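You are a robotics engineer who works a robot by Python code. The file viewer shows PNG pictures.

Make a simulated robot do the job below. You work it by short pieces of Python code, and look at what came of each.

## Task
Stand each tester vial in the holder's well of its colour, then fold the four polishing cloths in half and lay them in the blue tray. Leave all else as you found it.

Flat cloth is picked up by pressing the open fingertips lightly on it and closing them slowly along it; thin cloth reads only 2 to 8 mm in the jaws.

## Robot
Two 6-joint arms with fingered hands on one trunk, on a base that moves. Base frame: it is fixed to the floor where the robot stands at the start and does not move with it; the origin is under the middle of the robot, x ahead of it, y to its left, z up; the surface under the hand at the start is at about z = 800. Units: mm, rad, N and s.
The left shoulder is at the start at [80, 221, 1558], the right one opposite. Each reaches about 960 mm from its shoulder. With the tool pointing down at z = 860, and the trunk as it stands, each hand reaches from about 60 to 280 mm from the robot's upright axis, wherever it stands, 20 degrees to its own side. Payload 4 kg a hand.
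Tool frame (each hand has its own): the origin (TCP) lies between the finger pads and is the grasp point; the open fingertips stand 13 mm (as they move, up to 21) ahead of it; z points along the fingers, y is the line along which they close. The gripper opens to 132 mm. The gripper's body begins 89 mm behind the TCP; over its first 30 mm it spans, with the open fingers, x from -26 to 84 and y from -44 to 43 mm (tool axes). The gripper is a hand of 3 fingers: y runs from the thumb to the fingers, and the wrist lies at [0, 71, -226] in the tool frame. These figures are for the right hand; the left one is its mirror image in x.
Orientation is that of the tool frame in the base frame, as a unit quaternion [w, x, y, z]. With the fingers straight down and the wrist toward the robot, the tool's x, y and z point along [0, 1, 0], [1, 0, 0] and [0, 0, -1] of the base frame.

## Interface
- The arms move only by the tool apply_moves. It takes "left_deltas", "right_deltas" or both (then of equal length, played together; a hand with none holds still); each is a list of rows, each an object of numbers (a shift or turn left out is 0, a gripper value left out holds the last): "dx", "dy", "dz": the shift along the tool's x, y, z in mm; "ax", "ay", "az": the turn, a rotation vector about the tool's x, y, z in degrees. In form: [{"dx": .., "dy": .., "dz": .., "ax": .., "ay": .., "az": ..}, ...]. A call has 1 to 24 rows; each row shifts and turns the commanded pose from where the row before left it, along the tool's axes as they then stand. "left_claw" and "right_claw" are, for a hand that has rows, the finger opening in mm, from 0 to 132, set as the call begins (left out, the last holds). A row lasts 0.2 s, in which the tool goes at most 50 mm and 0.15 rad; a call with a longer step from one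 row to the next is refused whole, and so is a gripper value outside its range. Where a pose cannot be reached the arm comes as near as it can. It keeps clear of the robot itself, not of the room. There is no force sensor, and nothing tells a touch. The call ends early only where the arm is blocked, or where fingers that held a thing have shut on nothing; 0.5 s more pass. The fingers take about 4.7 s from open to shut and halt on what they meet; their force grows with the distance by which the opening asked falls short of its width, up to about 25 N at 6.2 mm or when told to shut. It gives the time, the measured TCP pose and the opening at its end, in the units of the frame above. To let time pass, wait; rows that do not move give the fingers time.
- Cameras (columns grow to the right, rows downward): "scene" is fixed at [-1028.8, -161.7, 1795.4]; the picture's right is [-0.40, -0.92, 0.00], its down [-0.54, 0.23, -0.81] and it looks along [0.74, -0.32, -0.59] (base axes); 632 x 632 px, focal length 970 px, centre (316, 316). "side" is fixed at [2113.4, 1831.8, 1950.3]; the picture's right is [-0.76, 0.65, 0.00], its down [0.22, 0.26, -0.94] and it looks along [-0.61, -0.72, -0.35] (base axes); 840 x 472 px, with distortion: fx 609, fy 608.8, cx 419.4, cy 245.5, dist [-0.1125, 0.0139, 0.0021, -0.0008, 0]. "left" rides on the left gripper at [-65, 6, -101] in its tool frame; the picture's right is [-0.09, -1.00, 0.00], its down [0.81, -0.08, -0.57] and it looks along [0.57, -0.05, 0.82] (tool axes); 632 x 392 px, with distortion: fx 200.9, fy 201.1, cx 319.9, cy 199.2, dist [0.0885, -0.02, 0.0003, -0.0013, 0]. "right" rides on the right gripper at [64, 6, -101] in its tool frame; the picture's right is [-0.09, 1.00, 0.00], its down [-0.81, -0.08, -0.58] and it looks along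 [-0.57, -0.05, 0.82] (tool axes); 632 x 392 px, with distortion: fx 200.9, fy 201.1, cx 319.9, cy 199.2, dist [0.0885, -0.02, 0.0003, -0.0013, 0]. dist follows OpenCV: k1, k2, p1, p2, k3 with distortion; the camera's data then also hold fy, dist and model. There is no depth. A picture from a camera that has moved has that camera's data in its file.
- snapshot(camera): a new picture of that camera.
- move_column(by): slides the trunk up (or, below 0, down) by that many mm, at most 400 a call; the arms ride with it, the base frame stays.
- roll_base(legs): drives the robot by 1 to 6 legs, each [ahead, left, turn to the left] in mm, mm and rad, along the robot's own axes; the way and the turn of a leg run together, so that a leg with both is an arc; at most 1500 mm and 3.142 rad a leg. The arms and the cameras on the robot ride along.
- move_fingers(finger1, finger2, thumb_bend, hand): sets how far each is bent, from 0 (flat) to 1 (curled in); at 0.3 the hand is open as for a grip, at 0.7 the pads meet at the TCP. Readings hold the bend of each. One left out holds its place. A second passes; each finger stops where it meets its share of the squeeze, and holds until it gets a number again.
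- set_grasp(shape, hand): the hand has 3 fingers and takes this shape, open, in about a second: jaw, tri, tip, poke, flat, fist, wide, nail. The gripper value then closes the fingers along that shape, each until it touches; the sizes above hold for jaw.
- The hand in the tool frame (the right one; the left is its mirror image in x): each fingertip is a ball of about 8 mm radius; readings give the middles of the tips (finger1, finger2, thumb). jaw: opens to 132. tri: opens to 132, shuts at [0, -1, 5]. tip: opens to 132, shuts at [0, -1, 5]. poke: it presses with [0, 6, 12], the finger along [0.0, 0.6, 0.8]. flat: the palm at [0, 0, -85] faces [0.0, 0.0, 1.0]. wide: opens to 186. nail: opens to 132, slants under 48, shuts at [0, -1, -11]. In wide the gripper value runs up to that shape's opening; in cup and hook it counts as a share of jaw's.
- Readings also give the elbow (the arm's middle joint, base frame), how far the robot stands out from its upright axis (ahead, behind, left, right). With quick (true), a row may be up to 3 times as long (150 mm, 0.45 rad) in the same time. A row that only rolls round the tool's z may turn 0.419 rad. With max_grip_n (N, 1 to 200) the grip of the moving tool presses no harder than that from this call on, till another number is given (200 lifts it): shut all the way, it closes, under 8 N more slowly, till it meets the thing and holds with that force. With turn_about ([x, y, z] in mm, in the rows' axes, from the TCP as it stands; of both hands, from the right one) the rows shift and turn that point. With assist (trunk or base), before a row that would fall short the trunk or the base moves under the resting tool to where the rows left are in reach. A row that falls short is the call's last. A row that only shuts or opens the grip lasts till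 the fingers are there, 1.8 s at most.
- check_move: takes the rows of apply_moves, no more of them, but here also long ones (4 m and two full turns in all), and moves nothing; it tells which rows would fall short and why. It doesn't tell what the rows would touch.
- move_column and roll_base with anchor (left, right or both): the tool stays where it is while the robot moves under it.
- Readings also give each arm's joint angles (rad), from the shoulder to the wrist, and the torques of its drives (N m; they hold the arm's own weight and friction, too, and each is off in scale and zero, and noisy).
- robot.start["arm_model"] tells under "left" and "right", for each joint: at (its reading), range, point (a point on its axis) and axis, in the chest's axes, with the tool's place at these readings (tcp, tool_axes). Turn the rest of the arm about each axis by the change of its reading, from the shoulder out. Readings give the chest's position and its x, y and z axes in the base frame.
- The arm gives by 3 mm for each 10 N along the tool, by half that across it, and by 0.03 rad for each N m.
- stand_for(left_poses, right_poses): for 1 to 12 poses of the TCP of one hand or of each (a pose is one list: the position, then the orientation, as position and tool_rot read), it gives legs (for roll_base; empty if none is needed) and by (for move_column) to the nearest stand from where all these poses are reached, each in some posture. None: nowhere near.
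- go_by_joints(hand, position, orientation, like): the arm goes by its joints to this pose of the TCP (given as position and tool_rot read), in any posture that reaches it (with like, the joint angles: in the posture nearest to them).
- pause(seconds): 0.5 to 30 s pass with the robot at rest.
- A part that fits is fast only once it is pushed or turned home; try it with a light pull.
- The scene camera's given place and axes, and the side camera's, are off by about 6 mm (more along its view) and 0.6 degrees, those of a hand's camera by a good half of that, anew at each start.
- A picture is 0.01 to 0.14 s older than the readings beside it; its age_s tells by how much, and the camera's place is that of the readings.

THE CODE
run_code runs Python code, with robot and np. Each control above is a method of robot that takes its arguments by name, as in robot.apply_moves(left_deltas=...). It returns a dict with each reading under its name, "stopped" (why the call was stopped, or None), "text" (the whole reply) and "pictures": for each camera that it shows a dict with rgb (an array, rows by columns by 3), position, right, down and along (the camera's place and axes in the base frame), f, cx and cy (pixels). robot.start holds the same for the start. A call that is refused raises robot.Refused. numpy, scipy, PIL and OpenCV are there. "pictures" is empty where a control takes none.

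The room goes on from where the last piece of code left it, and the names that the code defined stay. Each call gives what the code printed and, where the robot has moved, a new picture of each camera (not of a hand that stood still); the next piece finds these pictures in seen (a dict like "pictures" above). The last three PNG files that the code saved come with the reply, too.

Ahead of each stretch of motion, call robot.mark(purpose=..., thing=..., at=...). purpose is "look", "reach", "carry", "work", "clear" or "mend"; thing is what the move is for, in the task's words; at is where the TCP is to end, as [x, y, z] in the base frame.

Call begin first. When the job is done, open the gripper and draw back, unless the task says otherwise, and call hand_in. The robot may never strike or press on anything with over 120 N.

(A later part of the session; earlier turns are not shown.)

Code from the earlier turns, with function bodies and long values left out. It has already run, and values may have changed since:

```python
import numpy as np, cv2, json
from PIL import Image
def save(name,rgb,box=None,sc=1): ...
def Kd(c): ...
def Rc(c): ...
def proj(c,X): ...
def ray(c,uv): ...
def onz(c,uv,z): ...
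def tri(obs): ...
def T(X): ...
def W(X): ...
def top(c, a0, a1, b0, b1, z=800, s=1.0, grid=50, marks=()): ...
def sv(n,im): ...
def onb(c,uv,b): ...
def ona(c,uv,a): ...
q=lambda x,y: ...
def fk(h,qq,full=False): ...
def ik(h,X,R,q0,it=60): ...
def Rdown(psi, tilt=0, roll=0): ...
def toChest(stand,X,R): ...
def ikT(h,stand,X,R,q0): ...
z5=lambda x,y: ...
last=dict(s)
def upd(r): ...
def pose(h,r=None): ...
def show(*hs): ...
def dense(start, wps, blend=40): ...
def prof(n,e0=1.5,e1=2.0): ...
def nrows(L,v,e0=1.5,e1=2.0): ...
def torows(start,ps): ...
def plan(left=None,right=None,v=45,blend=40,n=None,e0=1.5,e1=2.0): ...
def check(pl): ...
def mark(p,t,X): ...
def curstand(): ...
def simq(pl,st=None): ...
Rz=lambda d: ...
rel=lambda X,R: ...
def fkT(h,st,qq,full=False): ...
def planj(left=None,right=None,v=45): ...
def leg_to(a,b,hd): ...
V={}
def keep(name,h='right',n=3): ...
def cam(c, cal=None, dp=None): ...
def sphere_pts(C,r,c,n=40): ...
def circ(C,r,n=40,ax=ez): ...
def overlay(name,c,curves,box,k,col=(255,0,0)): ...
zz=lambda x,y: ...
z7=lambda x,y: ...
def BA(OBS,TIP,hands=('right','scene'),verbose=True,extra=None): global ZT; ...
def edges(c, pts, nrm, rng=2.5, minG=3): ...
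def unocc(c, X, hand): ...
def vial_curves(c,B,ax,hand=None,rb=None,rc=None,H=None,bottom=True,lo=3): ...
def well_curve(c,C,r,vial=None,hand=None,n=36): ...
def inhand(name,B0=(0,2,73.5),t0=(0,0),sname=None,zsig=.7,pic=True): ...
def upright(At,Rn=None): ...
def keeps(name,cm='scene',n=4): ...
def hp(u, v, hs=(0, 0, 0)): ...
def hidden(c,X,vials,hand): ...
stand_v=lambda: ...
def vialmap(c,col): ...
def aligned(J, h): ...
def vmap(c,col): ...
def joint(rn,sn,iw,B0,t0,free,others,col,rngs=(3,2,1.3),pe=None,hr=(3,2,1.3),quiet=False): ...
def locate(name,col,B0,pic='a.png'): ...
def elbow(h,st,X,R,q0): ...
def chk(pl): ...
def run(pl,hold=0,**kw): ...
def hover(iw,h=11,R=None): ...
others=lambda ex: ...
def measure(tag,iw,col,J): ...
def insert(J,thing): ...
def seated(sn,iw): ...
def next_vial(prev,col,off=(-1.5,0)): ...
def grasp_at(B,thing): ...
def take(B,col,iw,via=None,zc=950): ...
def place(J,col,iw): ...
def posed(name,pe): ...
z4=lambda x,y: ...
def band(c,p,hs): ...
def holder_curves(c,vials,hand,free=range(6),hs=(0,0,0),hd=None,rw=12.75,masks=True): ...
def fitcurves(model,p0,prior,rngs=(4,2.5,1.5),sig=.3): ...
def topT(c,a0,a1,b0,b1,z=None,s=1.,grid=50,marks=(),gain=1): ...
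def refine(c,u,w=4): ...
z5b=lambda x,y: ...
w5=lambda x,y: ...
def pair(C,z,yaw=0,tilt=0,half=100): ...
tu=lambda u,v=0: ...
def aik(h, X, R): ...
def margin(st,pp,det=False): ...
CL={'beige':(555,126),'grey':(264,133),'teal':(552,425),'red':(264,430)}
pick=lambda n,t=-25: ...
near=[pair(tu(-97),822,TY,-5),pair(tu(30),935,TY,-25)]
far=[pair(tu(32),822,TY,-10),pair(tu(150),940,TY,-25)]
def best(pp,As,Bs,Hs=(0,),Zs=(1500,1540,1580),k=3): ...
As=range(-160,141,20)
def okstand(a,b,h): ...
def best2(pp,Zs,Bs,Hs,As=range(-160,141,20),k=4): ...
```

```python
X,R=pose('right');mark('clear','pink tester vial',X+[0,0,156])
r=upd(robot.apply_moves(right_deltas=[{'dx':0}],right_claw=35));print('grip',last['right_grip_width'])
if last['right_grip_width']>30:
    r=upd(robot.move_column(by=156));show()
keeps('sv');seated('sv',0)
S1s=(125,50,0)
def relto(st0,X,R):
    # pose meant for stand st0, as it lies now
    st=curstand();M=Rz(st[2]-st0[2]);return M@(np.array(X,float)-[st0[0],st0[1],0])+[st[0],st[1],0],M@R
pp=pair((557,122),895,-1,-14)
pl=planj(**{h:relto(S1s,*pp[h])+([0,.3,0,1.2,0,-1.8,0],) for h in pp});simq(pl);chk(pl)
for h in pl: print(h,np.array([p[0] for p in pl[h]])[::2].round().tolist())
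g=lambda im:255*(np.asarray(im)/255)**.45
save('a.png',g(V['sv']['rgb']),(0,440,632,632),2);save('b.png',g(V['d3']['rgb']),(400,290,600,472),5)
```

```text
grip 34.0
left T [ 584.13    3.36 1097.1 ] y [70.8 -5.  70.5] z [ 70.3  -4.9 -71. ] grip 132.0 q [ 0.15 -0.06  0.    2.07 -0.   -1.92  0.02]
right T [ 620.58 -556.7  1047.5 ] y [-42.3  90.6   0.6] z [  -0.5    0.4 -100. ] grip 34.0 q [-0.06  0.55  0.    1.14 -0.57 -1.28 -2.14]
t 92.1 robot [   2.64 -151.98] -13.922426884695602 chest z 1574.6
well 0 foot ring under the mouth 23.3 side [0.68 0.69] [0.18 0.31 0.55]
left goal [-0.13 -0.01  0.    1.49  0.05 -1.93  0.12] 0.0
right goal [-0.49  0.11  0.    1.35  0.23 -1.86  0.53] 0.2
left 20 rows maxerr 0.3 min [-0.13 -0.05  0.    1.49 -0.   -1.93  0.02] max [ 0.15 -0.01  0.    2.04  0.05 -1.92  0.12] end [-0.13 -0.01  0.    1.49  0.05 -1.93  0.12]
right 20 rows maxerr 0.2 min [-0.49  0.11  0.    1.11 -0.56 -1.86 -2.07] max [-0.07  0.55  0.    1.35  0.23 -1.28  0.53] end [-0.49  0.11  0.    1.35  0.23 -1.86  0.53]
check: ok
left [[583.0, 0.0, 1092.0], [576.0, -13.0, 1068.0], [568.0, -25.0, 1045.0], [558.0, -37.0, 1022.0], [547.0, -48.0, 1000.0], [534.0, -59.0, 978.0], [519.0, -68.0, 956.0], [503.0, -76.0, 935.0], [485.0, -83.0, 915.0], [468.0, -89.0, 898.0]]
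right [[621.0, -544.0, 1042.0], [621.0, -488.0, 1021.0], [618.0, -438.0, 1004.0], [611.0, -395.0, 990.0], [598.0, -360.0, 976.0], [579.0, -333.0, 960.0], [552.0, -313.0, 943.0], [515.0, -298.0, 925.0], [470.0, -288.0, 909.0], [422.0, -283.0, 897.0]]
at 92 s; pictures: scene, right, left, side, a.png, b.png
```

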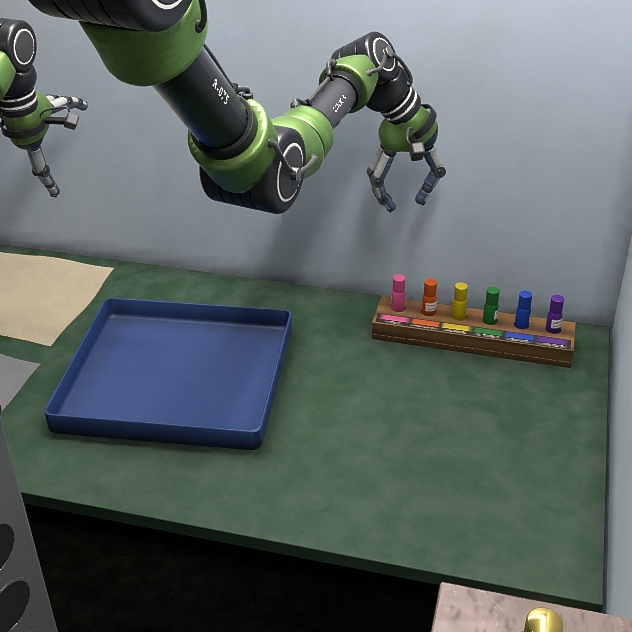

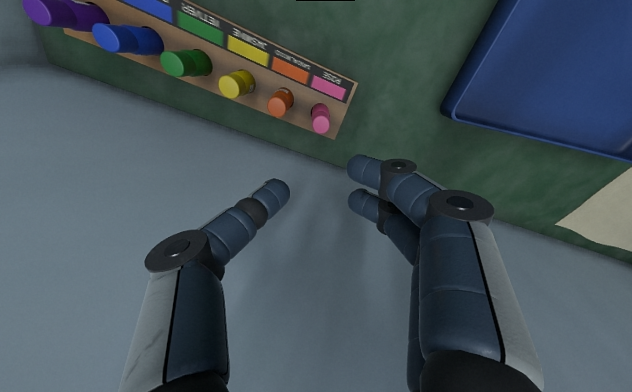

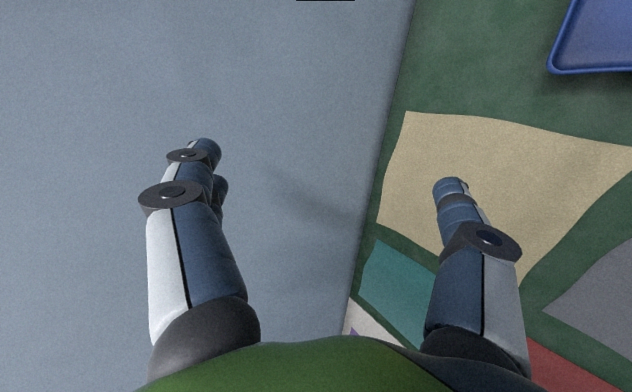

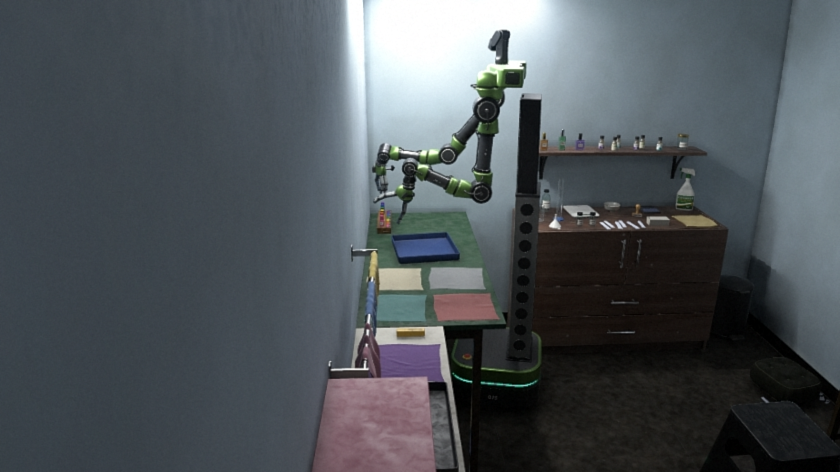

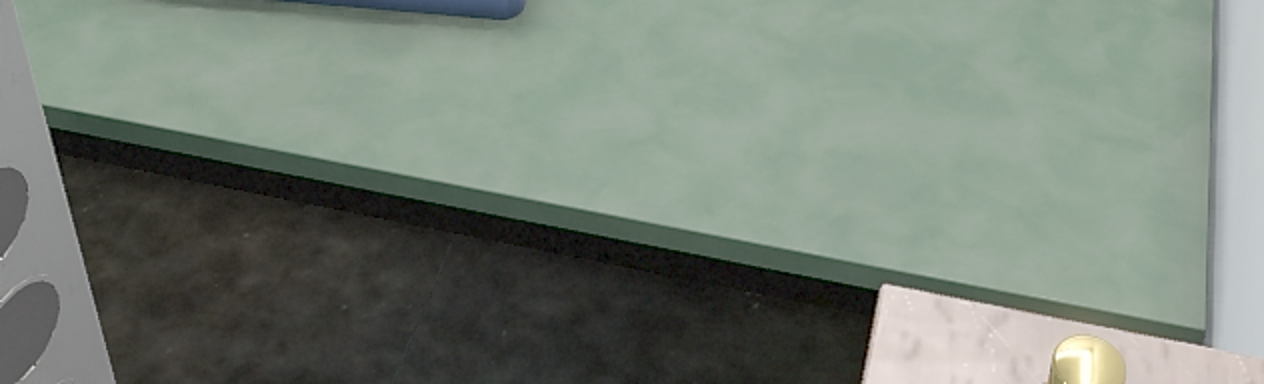

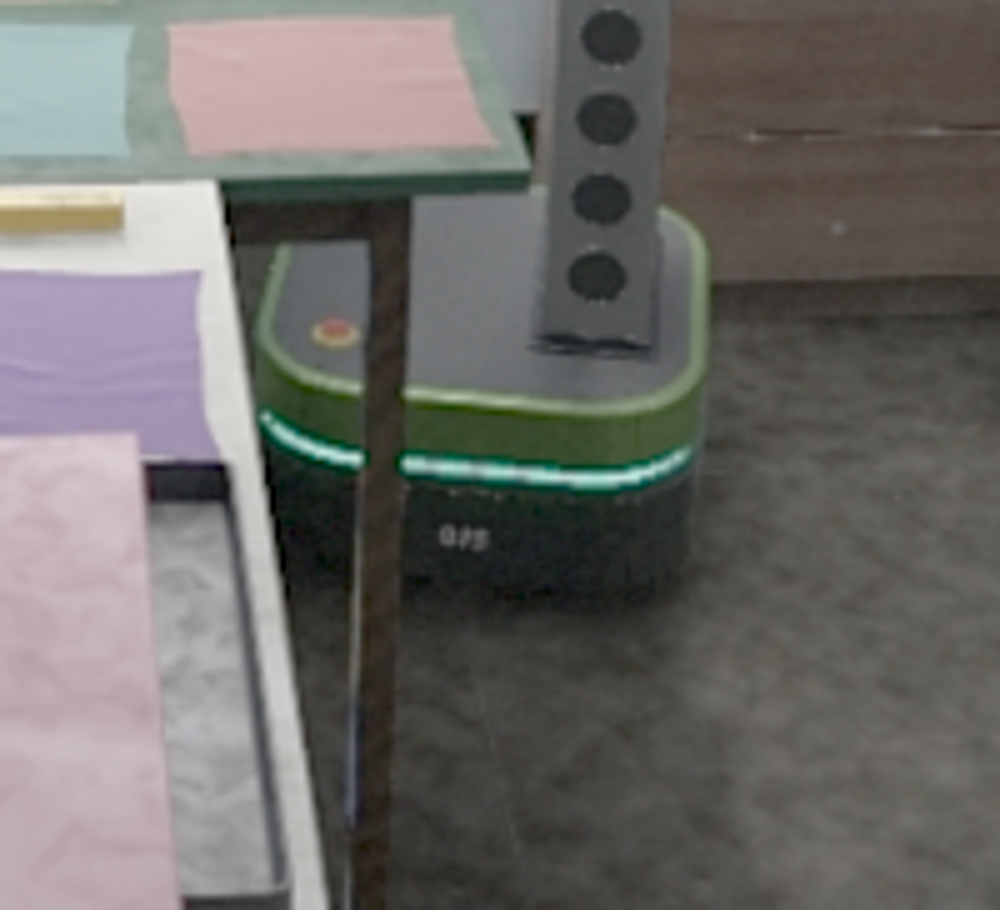

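```python
def reach_a(pl):
    st=curstand()
    for h in pl:
        qq=np.array(last[h+'_joint angles']);m=[]
        for x,r_ in pl[h]:
            qq,e=ikT(h,st,x,r_,qq);m.append([fkT(h,st,qq,True)[2][5][0]+50,(x+r_@[0,60,-50])[0]+18,(x+r_@[70*(1 if h=='right' else -1),0,-100])[0]+25])
        print(h,'furthest toward wall',np.max(m,0));
        if np.max(m)>692: return False
    return True
if reach_a(pl):
    mark('reach','beige polishing cloth',(557,122,895))
    r=run(pl,left_claw=60,right_claw=60);show()
    if not r.get('bad'):
        r=upd(robot.roll_base(legs=[leg_to(*S1s)]));show();print([l for l in r['text'].split('\n') if 'bump' in l or 'short' in l])
        keep('c1r');keep('c1l','left')
        sv('a.png',np.hstack([topT(cam(V['c1l']),380,720,-40,300,s=2.4),topT(cam(V['c1r']),380,720,-40,300,s=2.4)]))
```

```text
left furthest toward wall [542.08 609.18 533.29]
right furthest toward wall [639.51 625.32 579.5 ]
left T [465.2  -89.37 895.2 ] y [ 93.8 -25.1  23.8] z [ 23.   -6.3 -97.1] grip 59.4 q [-0.13 -0.01  0.    1.5   0.05 -1.94  0.12]
right T [ 412.94 -283.81  894.  ] y [ 93.7 -24.6  24.7] z [ 23.9  -6.4 -96.9] grip 59.4 q [-0.49  0.09  0.    1.37  0.22 -1.85  0.52]
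t 96.7 robot [   2.64 -151.98] -13.922426884695602 chest z 1574.6
left T [558.38 225.62 895.7 ] y [97.1 -1.5 24.1] z [ 24.1  -0.4 -97.1] grip 59.4 q [-0.13 -0.02  0.    1.5   0.05 -1.94  0.12]
right T [555.13  24.27 894.1 ] y [97.  -0.9 24.3] z [ 24.3  -0.6 -97. ] grip 59.4 q [-0.49  0.09  0.    1.37  0.22 -1.86  0.52]
t 99.4 robot [128.01  55.4 ] 0.5161095526011432 chest z 1574.6
[]
at 99 s; pictures: scene, right, left, side, a.png
```

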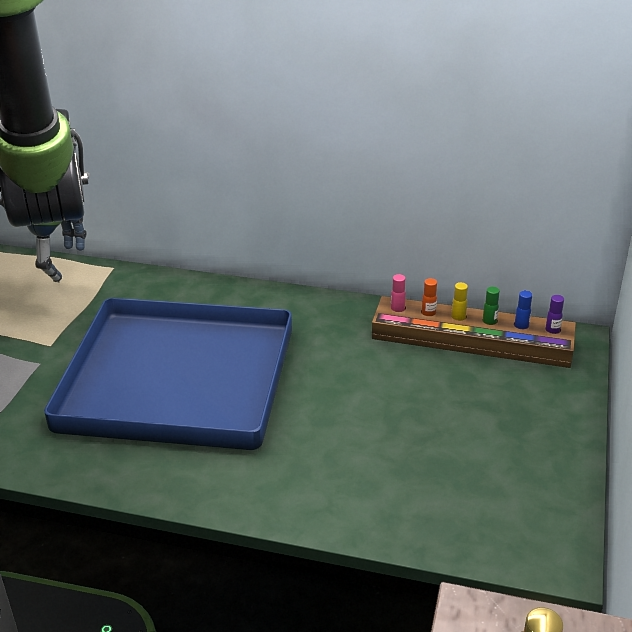

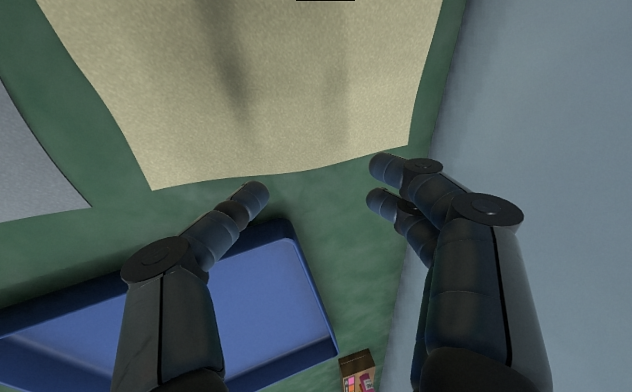

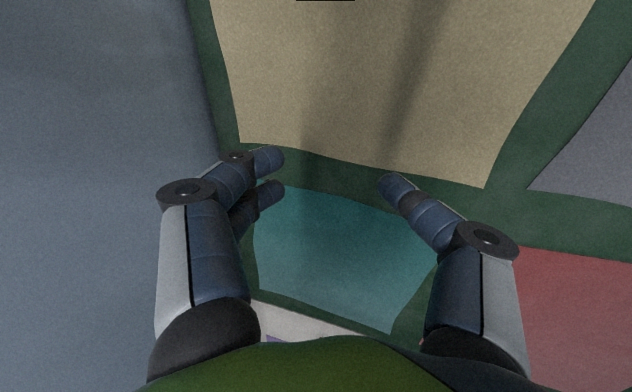

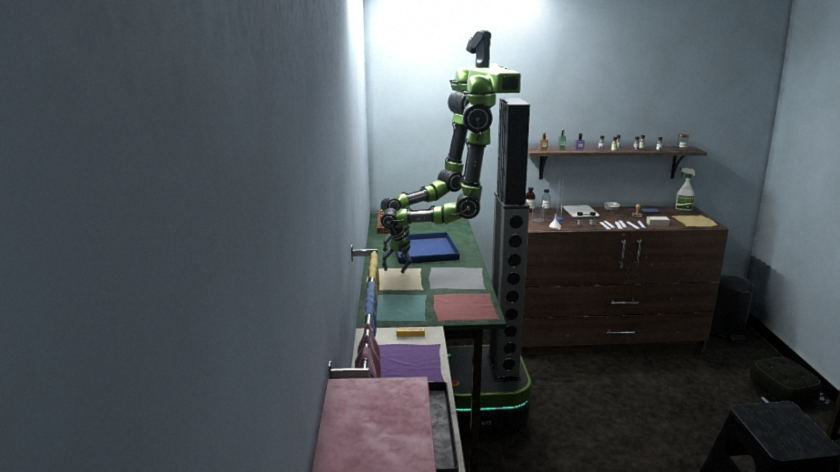

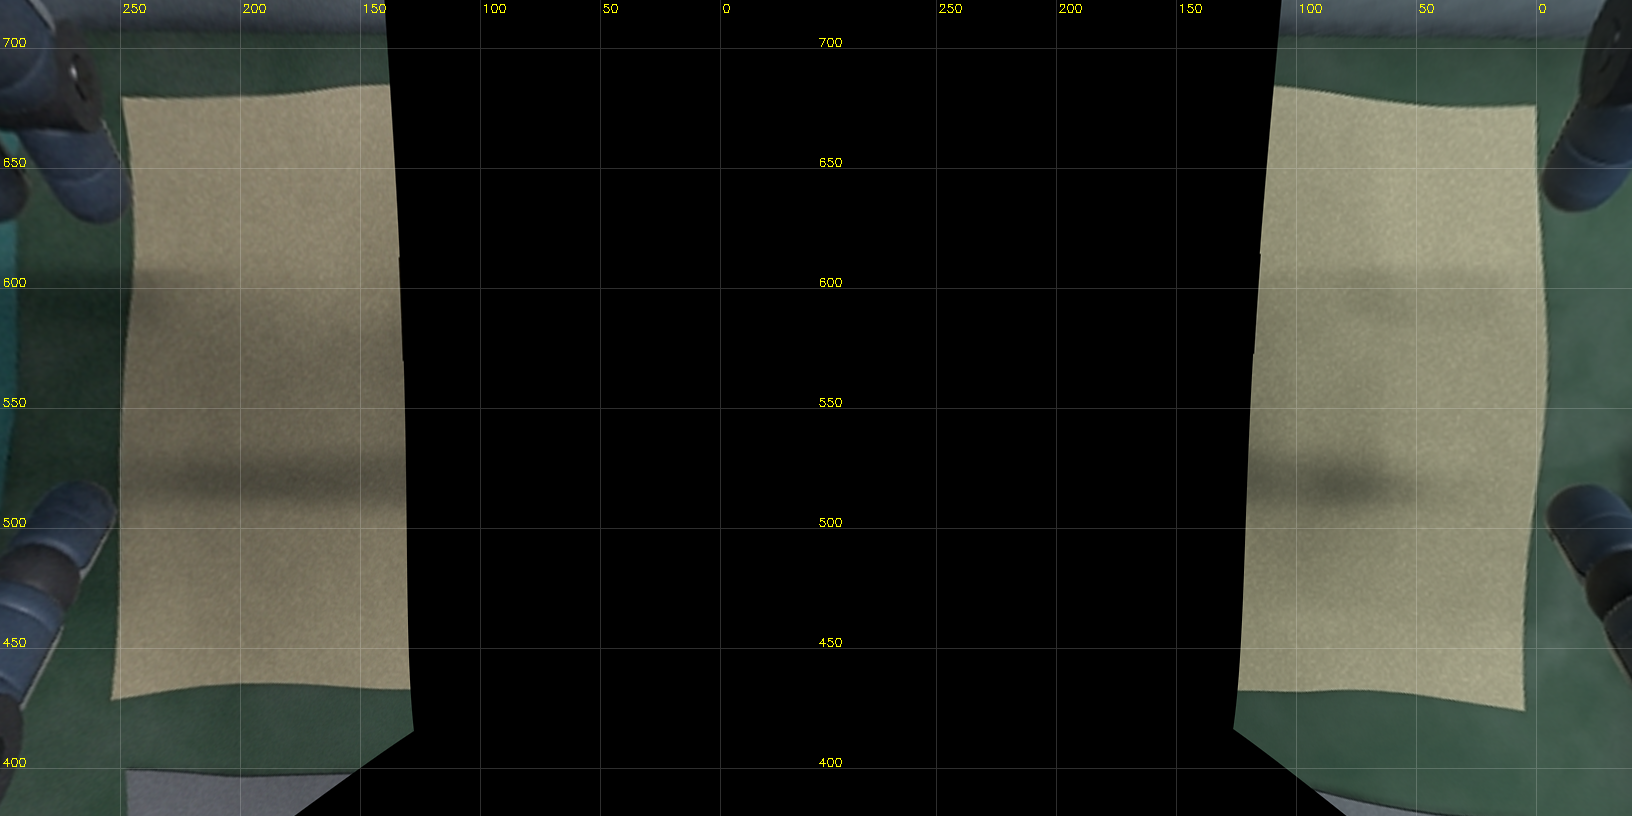

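```python
def pinchposes(L,R_,z):
    L=np.array(L,float);R_=np.array(R_,float);d=L-R_;yaw=np.degrees(np.arctan2(-d[0],d[1]))
    return {'left':(np.r_[L,z],Rdown(yaw,-.5)),'right':(np.r_[R_,z],Rdown(yaw,-.5))}
def touch(pp,name):
    up=lambda p,d:(p[0]+[0,0,d],p[1])
    pl=plan(**{h:[up(pp[h],22),up(pp[h],5)] for h in pp},v=30,blend=10,e1=1.5)
    for h in pl: pl[h]+=[up(pp[h],1.5),pp[h]]
    simq(pl)
    if not chk(pl): return
    mark('reach',name+' polishing cloth',pp['right'][0])
    tq={h:np.array(last[h+'_joint torques']) for h in pp}
    r=run(pl);show()
    for h in pp: print(h,'err',pose(h)[0]-pp[h][0],'torque',tq[h],np.array(last[h+'_joint torques']),last[h+'_fingertips'])
    return r
pp=pinchposes((556.5,222),(552,23),812)
r=touch(pp,'beige')
keep('c2r');keep('c2l','left');keeps('sc2');keeps('dc2','side')
def both(l,r_,box=(160,70,480,290),k=2.6): 
    f=lambda c:np.array(Image.fromarray(np.clip(c['rgb']*1.25,0,255).astype(np.uint8)).crop(box).resize((int((box[2]-box[0])*k),int((box[3]-box[1])*k)),Image.BICUBIC))
    return np.hstack([f(V[l]),f(V[r_])])
sv('a.png',both('c2l','c2r'));save('b.png',V['sc2']['rgb'],(0,220,160,360),6)
```

```text
left 7 rows maxerr 0.1 min [-0.14  0.02  0.    0.85  0.06 -1.94  0.1 ] max [-0.14  0.26  0.    1.43  0.07 -1.8   0.12] end [-0.14  0.26  0.    0.85  0.07 -1.8   0.1 ]
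right 7 rows maxerr 0.1 min [-0.47  0.12  0.    0.66  0.23 -1.86  0.39] max [-0.42  0.38  0.    1.31  0.29 -1.68  0.51] end [-0.42  0.38  0.    0.66  0.29 -1.68  0.39]
check: ok
left T [557.04 222.59 814.3 ] y [100.   -2.2   1.1] z [   1.1   -0.1 -100. ] grip 59.7 q [-0.13  0.25  0.    0.89  0.07 -1.82  0.1 ]
right T [552.61  24.11 814.7 ] y [100.   -2.2   0.7] z [   0.7    0.1 -100. ] grip 59.7 q [-0.43  0.38  0.    0.68  0.28 -1.7   0.39]
t 101.4 robot [128.01  55.4 ] 0.5161095526011432 chest z 1574.8
left err [0.54 0.59 2.3 ] torque [ 0.17  8.47  0.25  5.97  0.09 -0.18  0.04] [ 0.11  9.96  0.27  3.48  0.33  0.06 -0.14] [[-12.1, 36.8, 5.2], [11.8, 37.0, 5.0], [0.0, -39.2, 4.4]]
right err [0.61 1.11 2.7 ] torque [ 0.4  10.75 -0.26  6.68  0.13 -0.2  -0.04] [-1.3  11.4   0.2   4.36  0.44  0.3   0.24] [[11.8, 38.0, 5.9], [-11.7, 37.7, 5.6], [-0.5, -38.7, 4.1]]
at 101 s; pictures: scene, right, left, side, a.png, b.png
```

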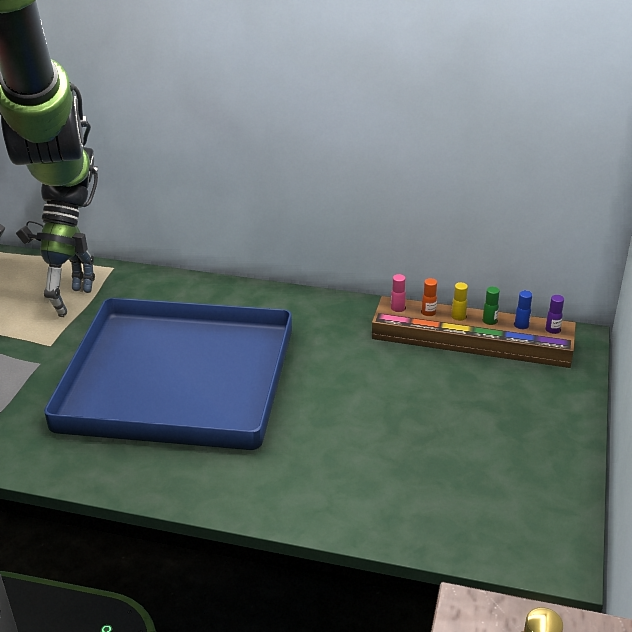

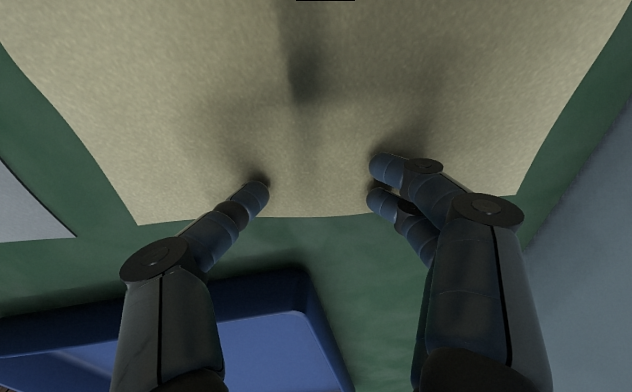

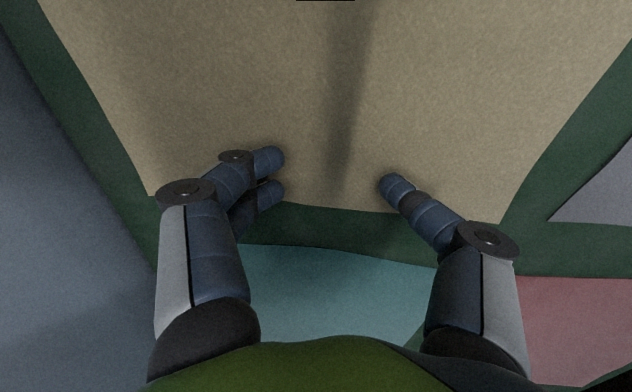

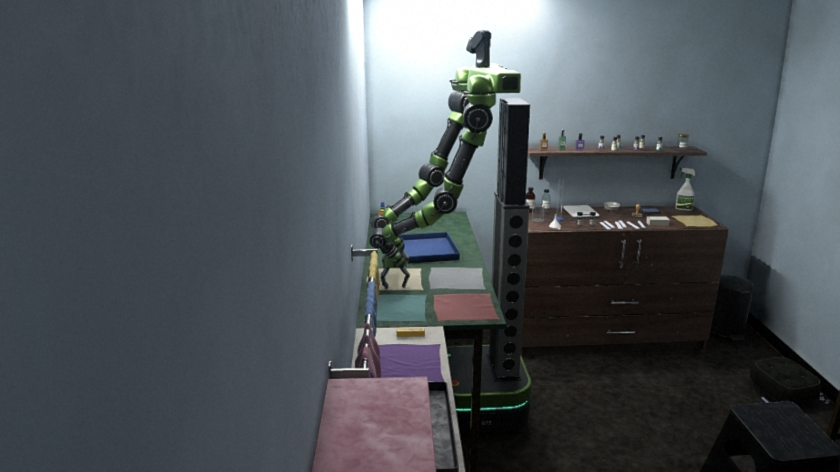

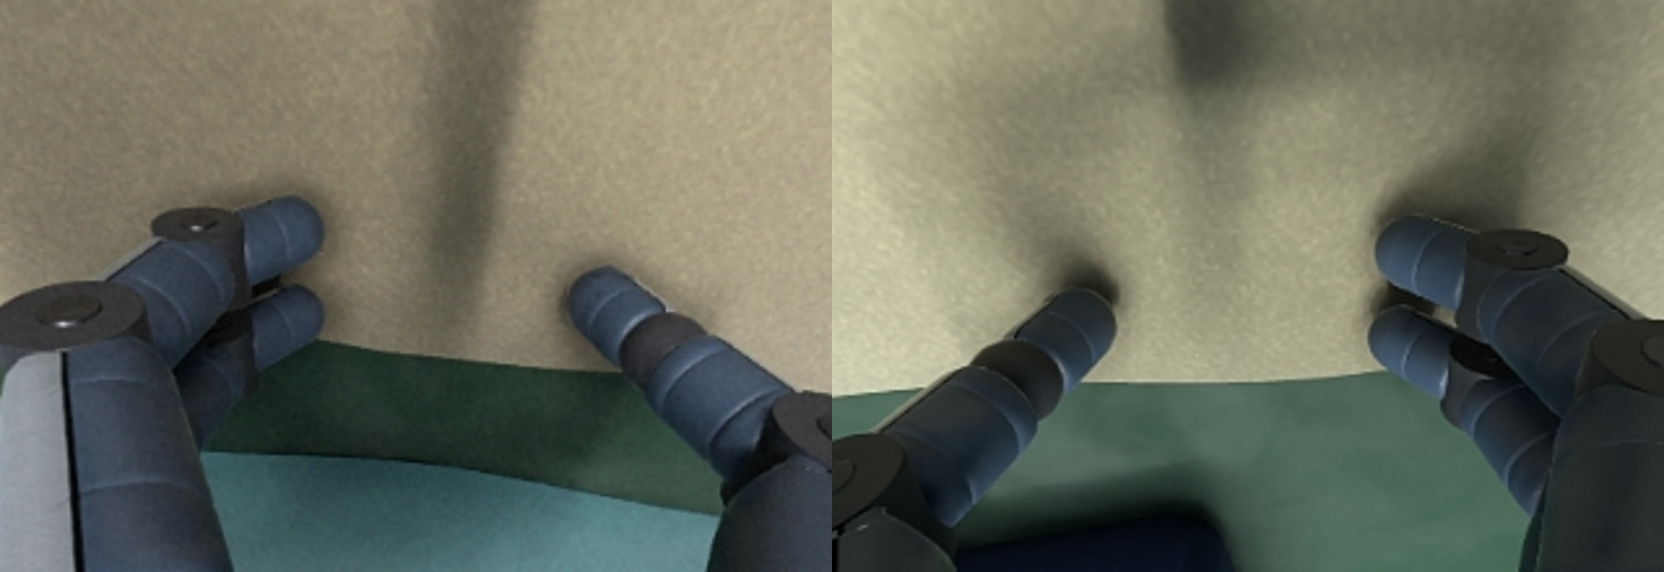

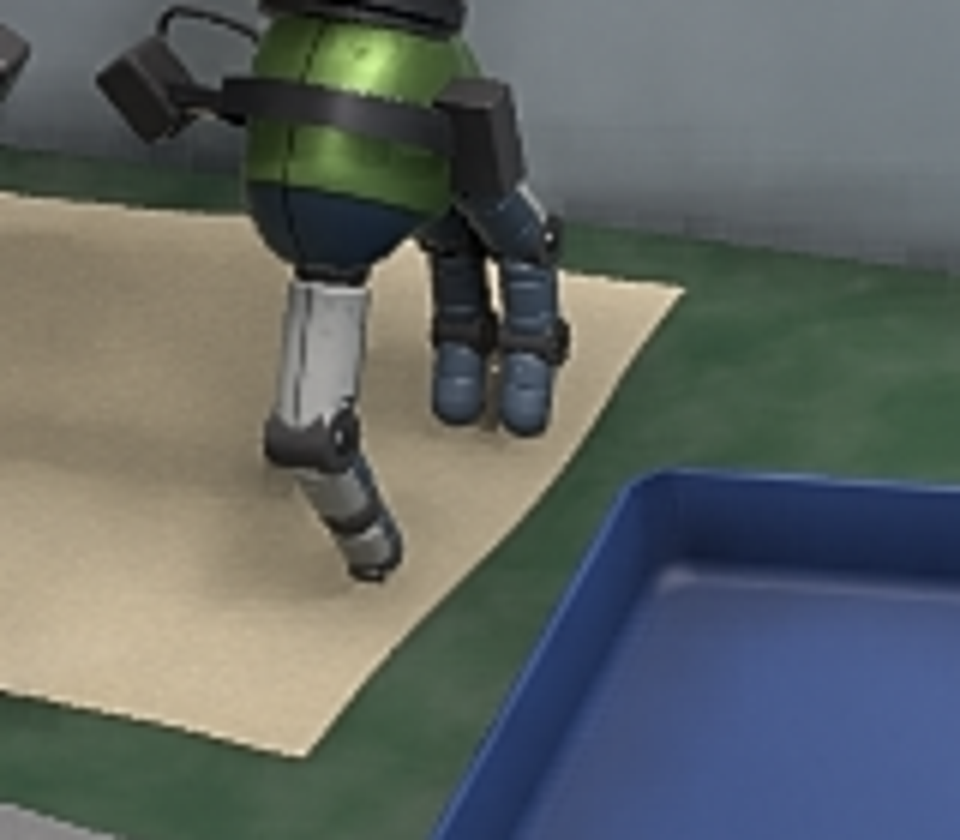

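```python
mark('work','beige polishing cloth',pp['right'][0])
Z=[{'dx':0.}]
r=upd(robot.apply_moves(left_deltas=Z*11,right_deltas=Z*11,left_claw=0,right_claw=0,max_grip_n=20));show()
for h in pp: print(h,last[h+'_fingertips'],last[h+'_bend'],last[h+'_joint torques'])
keep('c3r');keep('c3l','left');keeps('sc3');keeps('dc3','side')
sv('a.png',both('c3l','c3r'));save('b.png',V['sc3']['rgb'],(0,220,160,360),6)
```

```text
left T [557.55 222.09 813.4 ] y [100.   -2.4   1.3] z [   1.3   -0.2 -100. ] grip 9.2 q [-0.13  0.25  0.    0.89  0.07 -1.81  0.09]
right T [553.05  24.69 813.5 ] y [100.   -2.4   1. ] z [   1.     0.2 -100. ] grip 10.9 q [-0.43  0.38  0.    0.68  0.29 -1.69  0.4 ]
t 108.2 robot [128.01  55.4 ] 0.5161095526011432 chest z 1574.6
left [[-12.3, 21.1, 4.1], [12.3, 22.9, 4.1], [0.3, 10.2, -2.6]] [0.62, 0.62, 0.7] [0.56, 8.95, 0.23, 3.48, -0.1, -0.55, 0.14]
right [[11.3, -3.9, 2.3], [-11.4, 3.9, 2.7], [0.3, -15.6, 2.2]] [0.75, 0.73, 0.63] [-0.27, 11.07, -0.64, 3.19, -0.1, -0.06, 0.16]
at 108 s; pictures: scene, right, left, side, a.png, b.png
```

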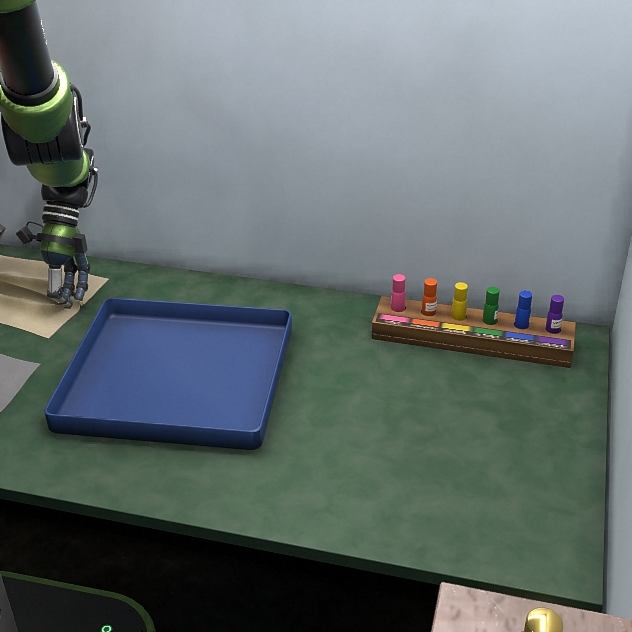

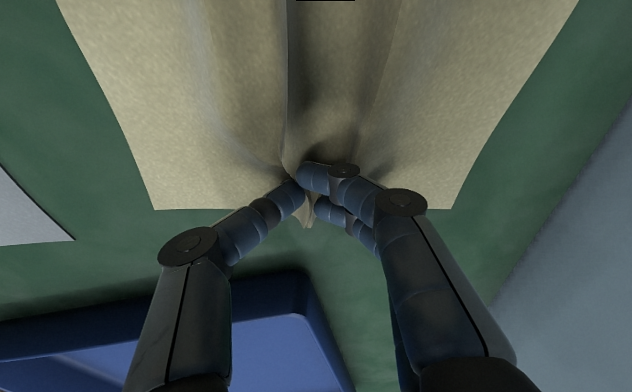

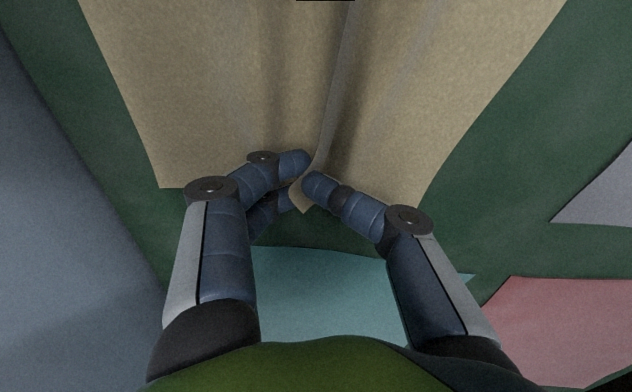

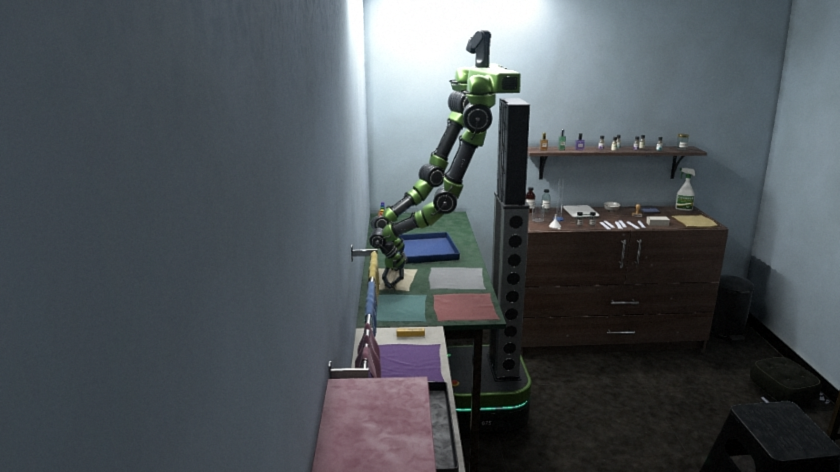

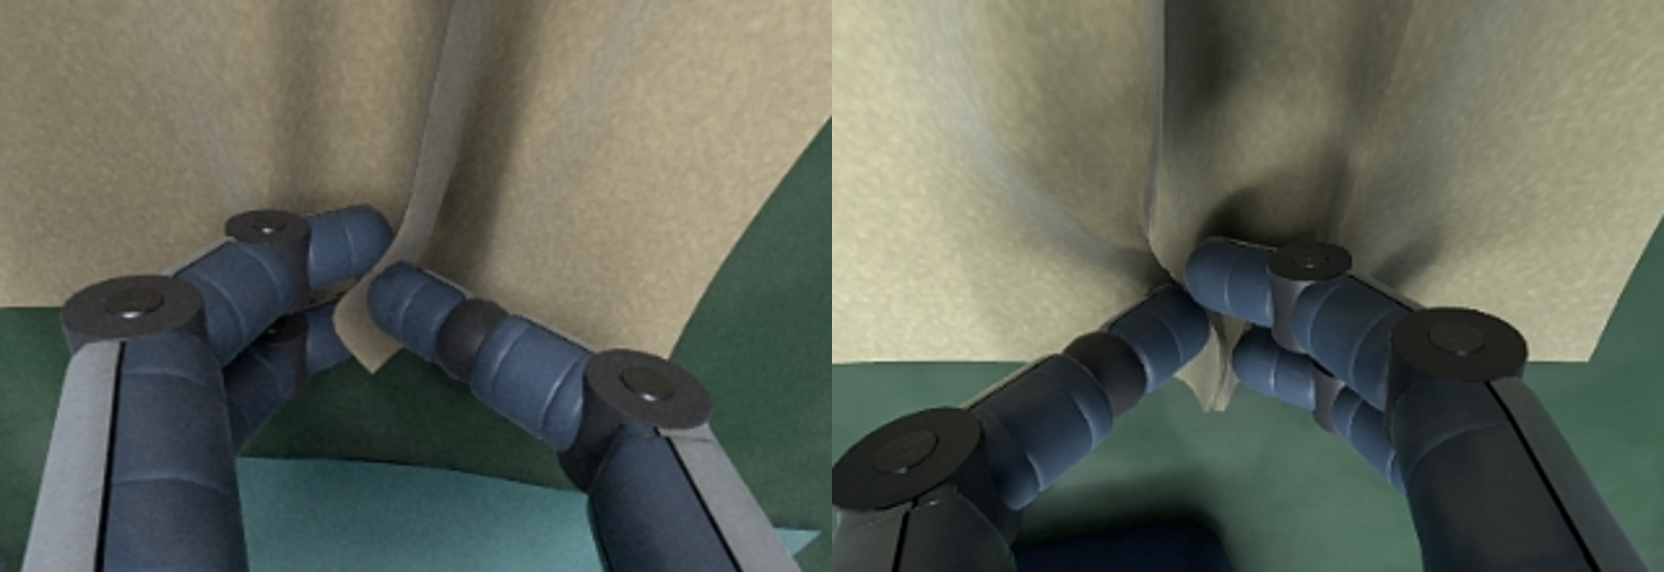

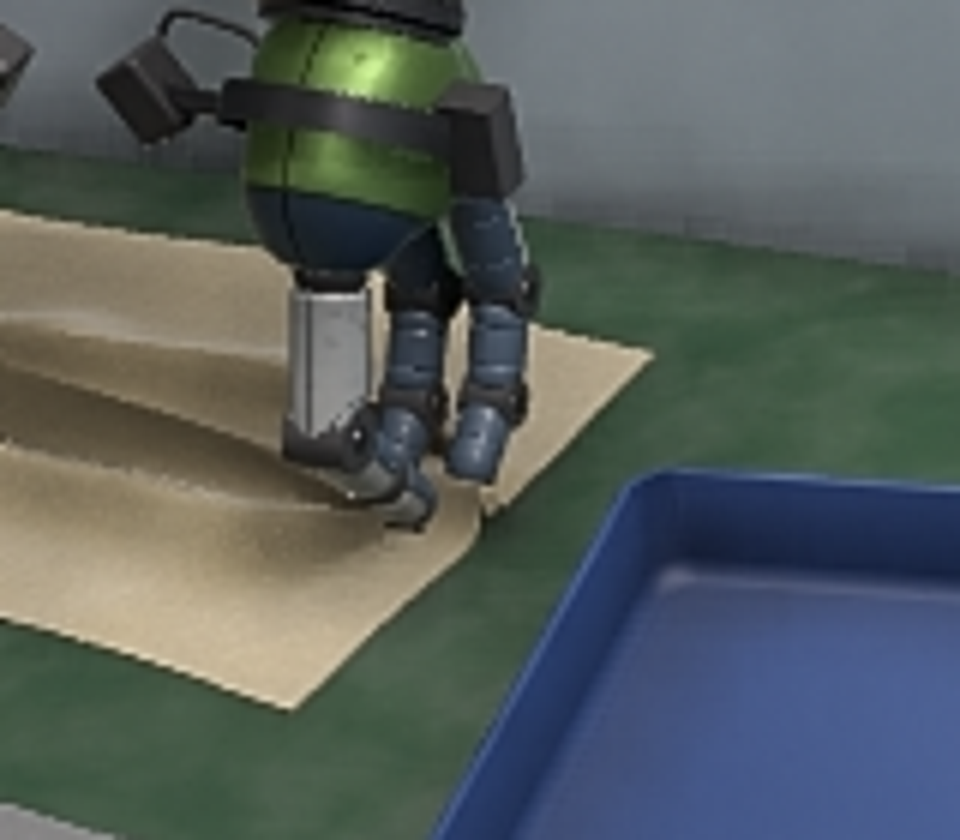

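```python
def pinchpt(h):
    t=np.array(last[h+'_fingertips']);return np.array([0,(t[:2,1].mean()+t[2,1])/2,(t[:2,2].mean()+t[2,2])/2])
def pairp(C,z,yaw,tilt,half):
    # poses that put each hand's pinch point on a line through C
    o=pair(C,z,yaw,tilt,half);return {h:(o[h][0]-o[h][1]@PP[h],o[h][1]) for h in o}
def held():
    q={h:pose(h)[0]+pose(h)[1]@PP[h] for h in('left','right')};d=q['left']-q['right']
    return (q['left']+q['right'])/2,np.degrees(np.arctan2(-d[0],d[1])),np.linalg.norm(d[:2])/2
PP={h:pinchpt(h) for h in('left','right')};C0,yw0,HALF=held();print(PP,C0,yw0,HALF)
def plan2(ws,**kw): return plan(**{h:[w[h] for w in ws] for h in('left','right')},**kw)
first={h:(pose(h)[0]+[0,0,25],pose(h)[1]) for h in PP}
ws=[first,pairp(C0[:2]+[-8,0],975,0,-25,HALF)]
pl=plan2(ws,v=24,blend=10,e0=3);simq(pl)
if chk(pl):
    mark('work','beige polishing cloth',ws[-1]['right'][0]);r=run(pl);show()
    for h in pp: print(h,last[h+'_fingertips'])
    keep('c4r');keep('c4l','left');keeps('sc4');keeps('dc4','side')
    sv('a.png',both('c4l','c4r',(160,20,480,290)));save('b.png',V['sc4']['rgb'],(0,150,200,380),4);save('c.png',V['dc4']['rgb'],(350,190,470,310),8)
```

```text
{'left': array([ 0.  , 16.1 ,  0.75]), 'right': array([ 0.  , -7.8 ,  2.35])} [559.46 123.29 811.96] -8.203767747070685 99.4299814042
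left 10 rows maxerr 0.1 min [-0.18 -0.21  0.    0.89  0.05 -1.98  0.1 ] max [-0.14  0.25  0.    1.89  0.07 -1.83  0.18] end [-0.18 -0.21  0.    1.89  0.05 -1.95  0.18]
right 10 rows maxerr 0.1 min [-0.53 -0.03  0.    0.71  0.15 -1.95  0.4 ] max [-0.42  0.37  0.    1.75  0.29 -1.71  0.58] end [-0.53 -0.03  0.    1.75  0.15 -1.95  0.58]
check: ok
left T [536.84 223.04 967.5 ] y [90.9 -0.1 41.8] z [ 41.8  -0.2 -90.9] grip 8.2 q [-0.17 -0.21  0.    1.9   0.05 -1.95  0.18]
right T [556.54  23.08 978.9 ] y [90.8  0.5 41.9] z [ 41.9   0.3 -90.8] grip 9.6 q [-0.54 -0.03  0.    1.76  0.14 -1.95  0.57]
t 110.7 robot [128.01  55.4 ] 0.5161095526011432 chest z 1574.6
left [[-12.3, 21.1, 4.1], [11.5, 22.2, 4.0], [0.3, 10.2, -2.6]]
right [[11.0, -3.7, 2.6], [-12.2, 2.8, 2.0], [0.3, -15.6, 2.2]]
at 112 s; pictures: scene, right, left, side, a.png, b.png, c.png
```

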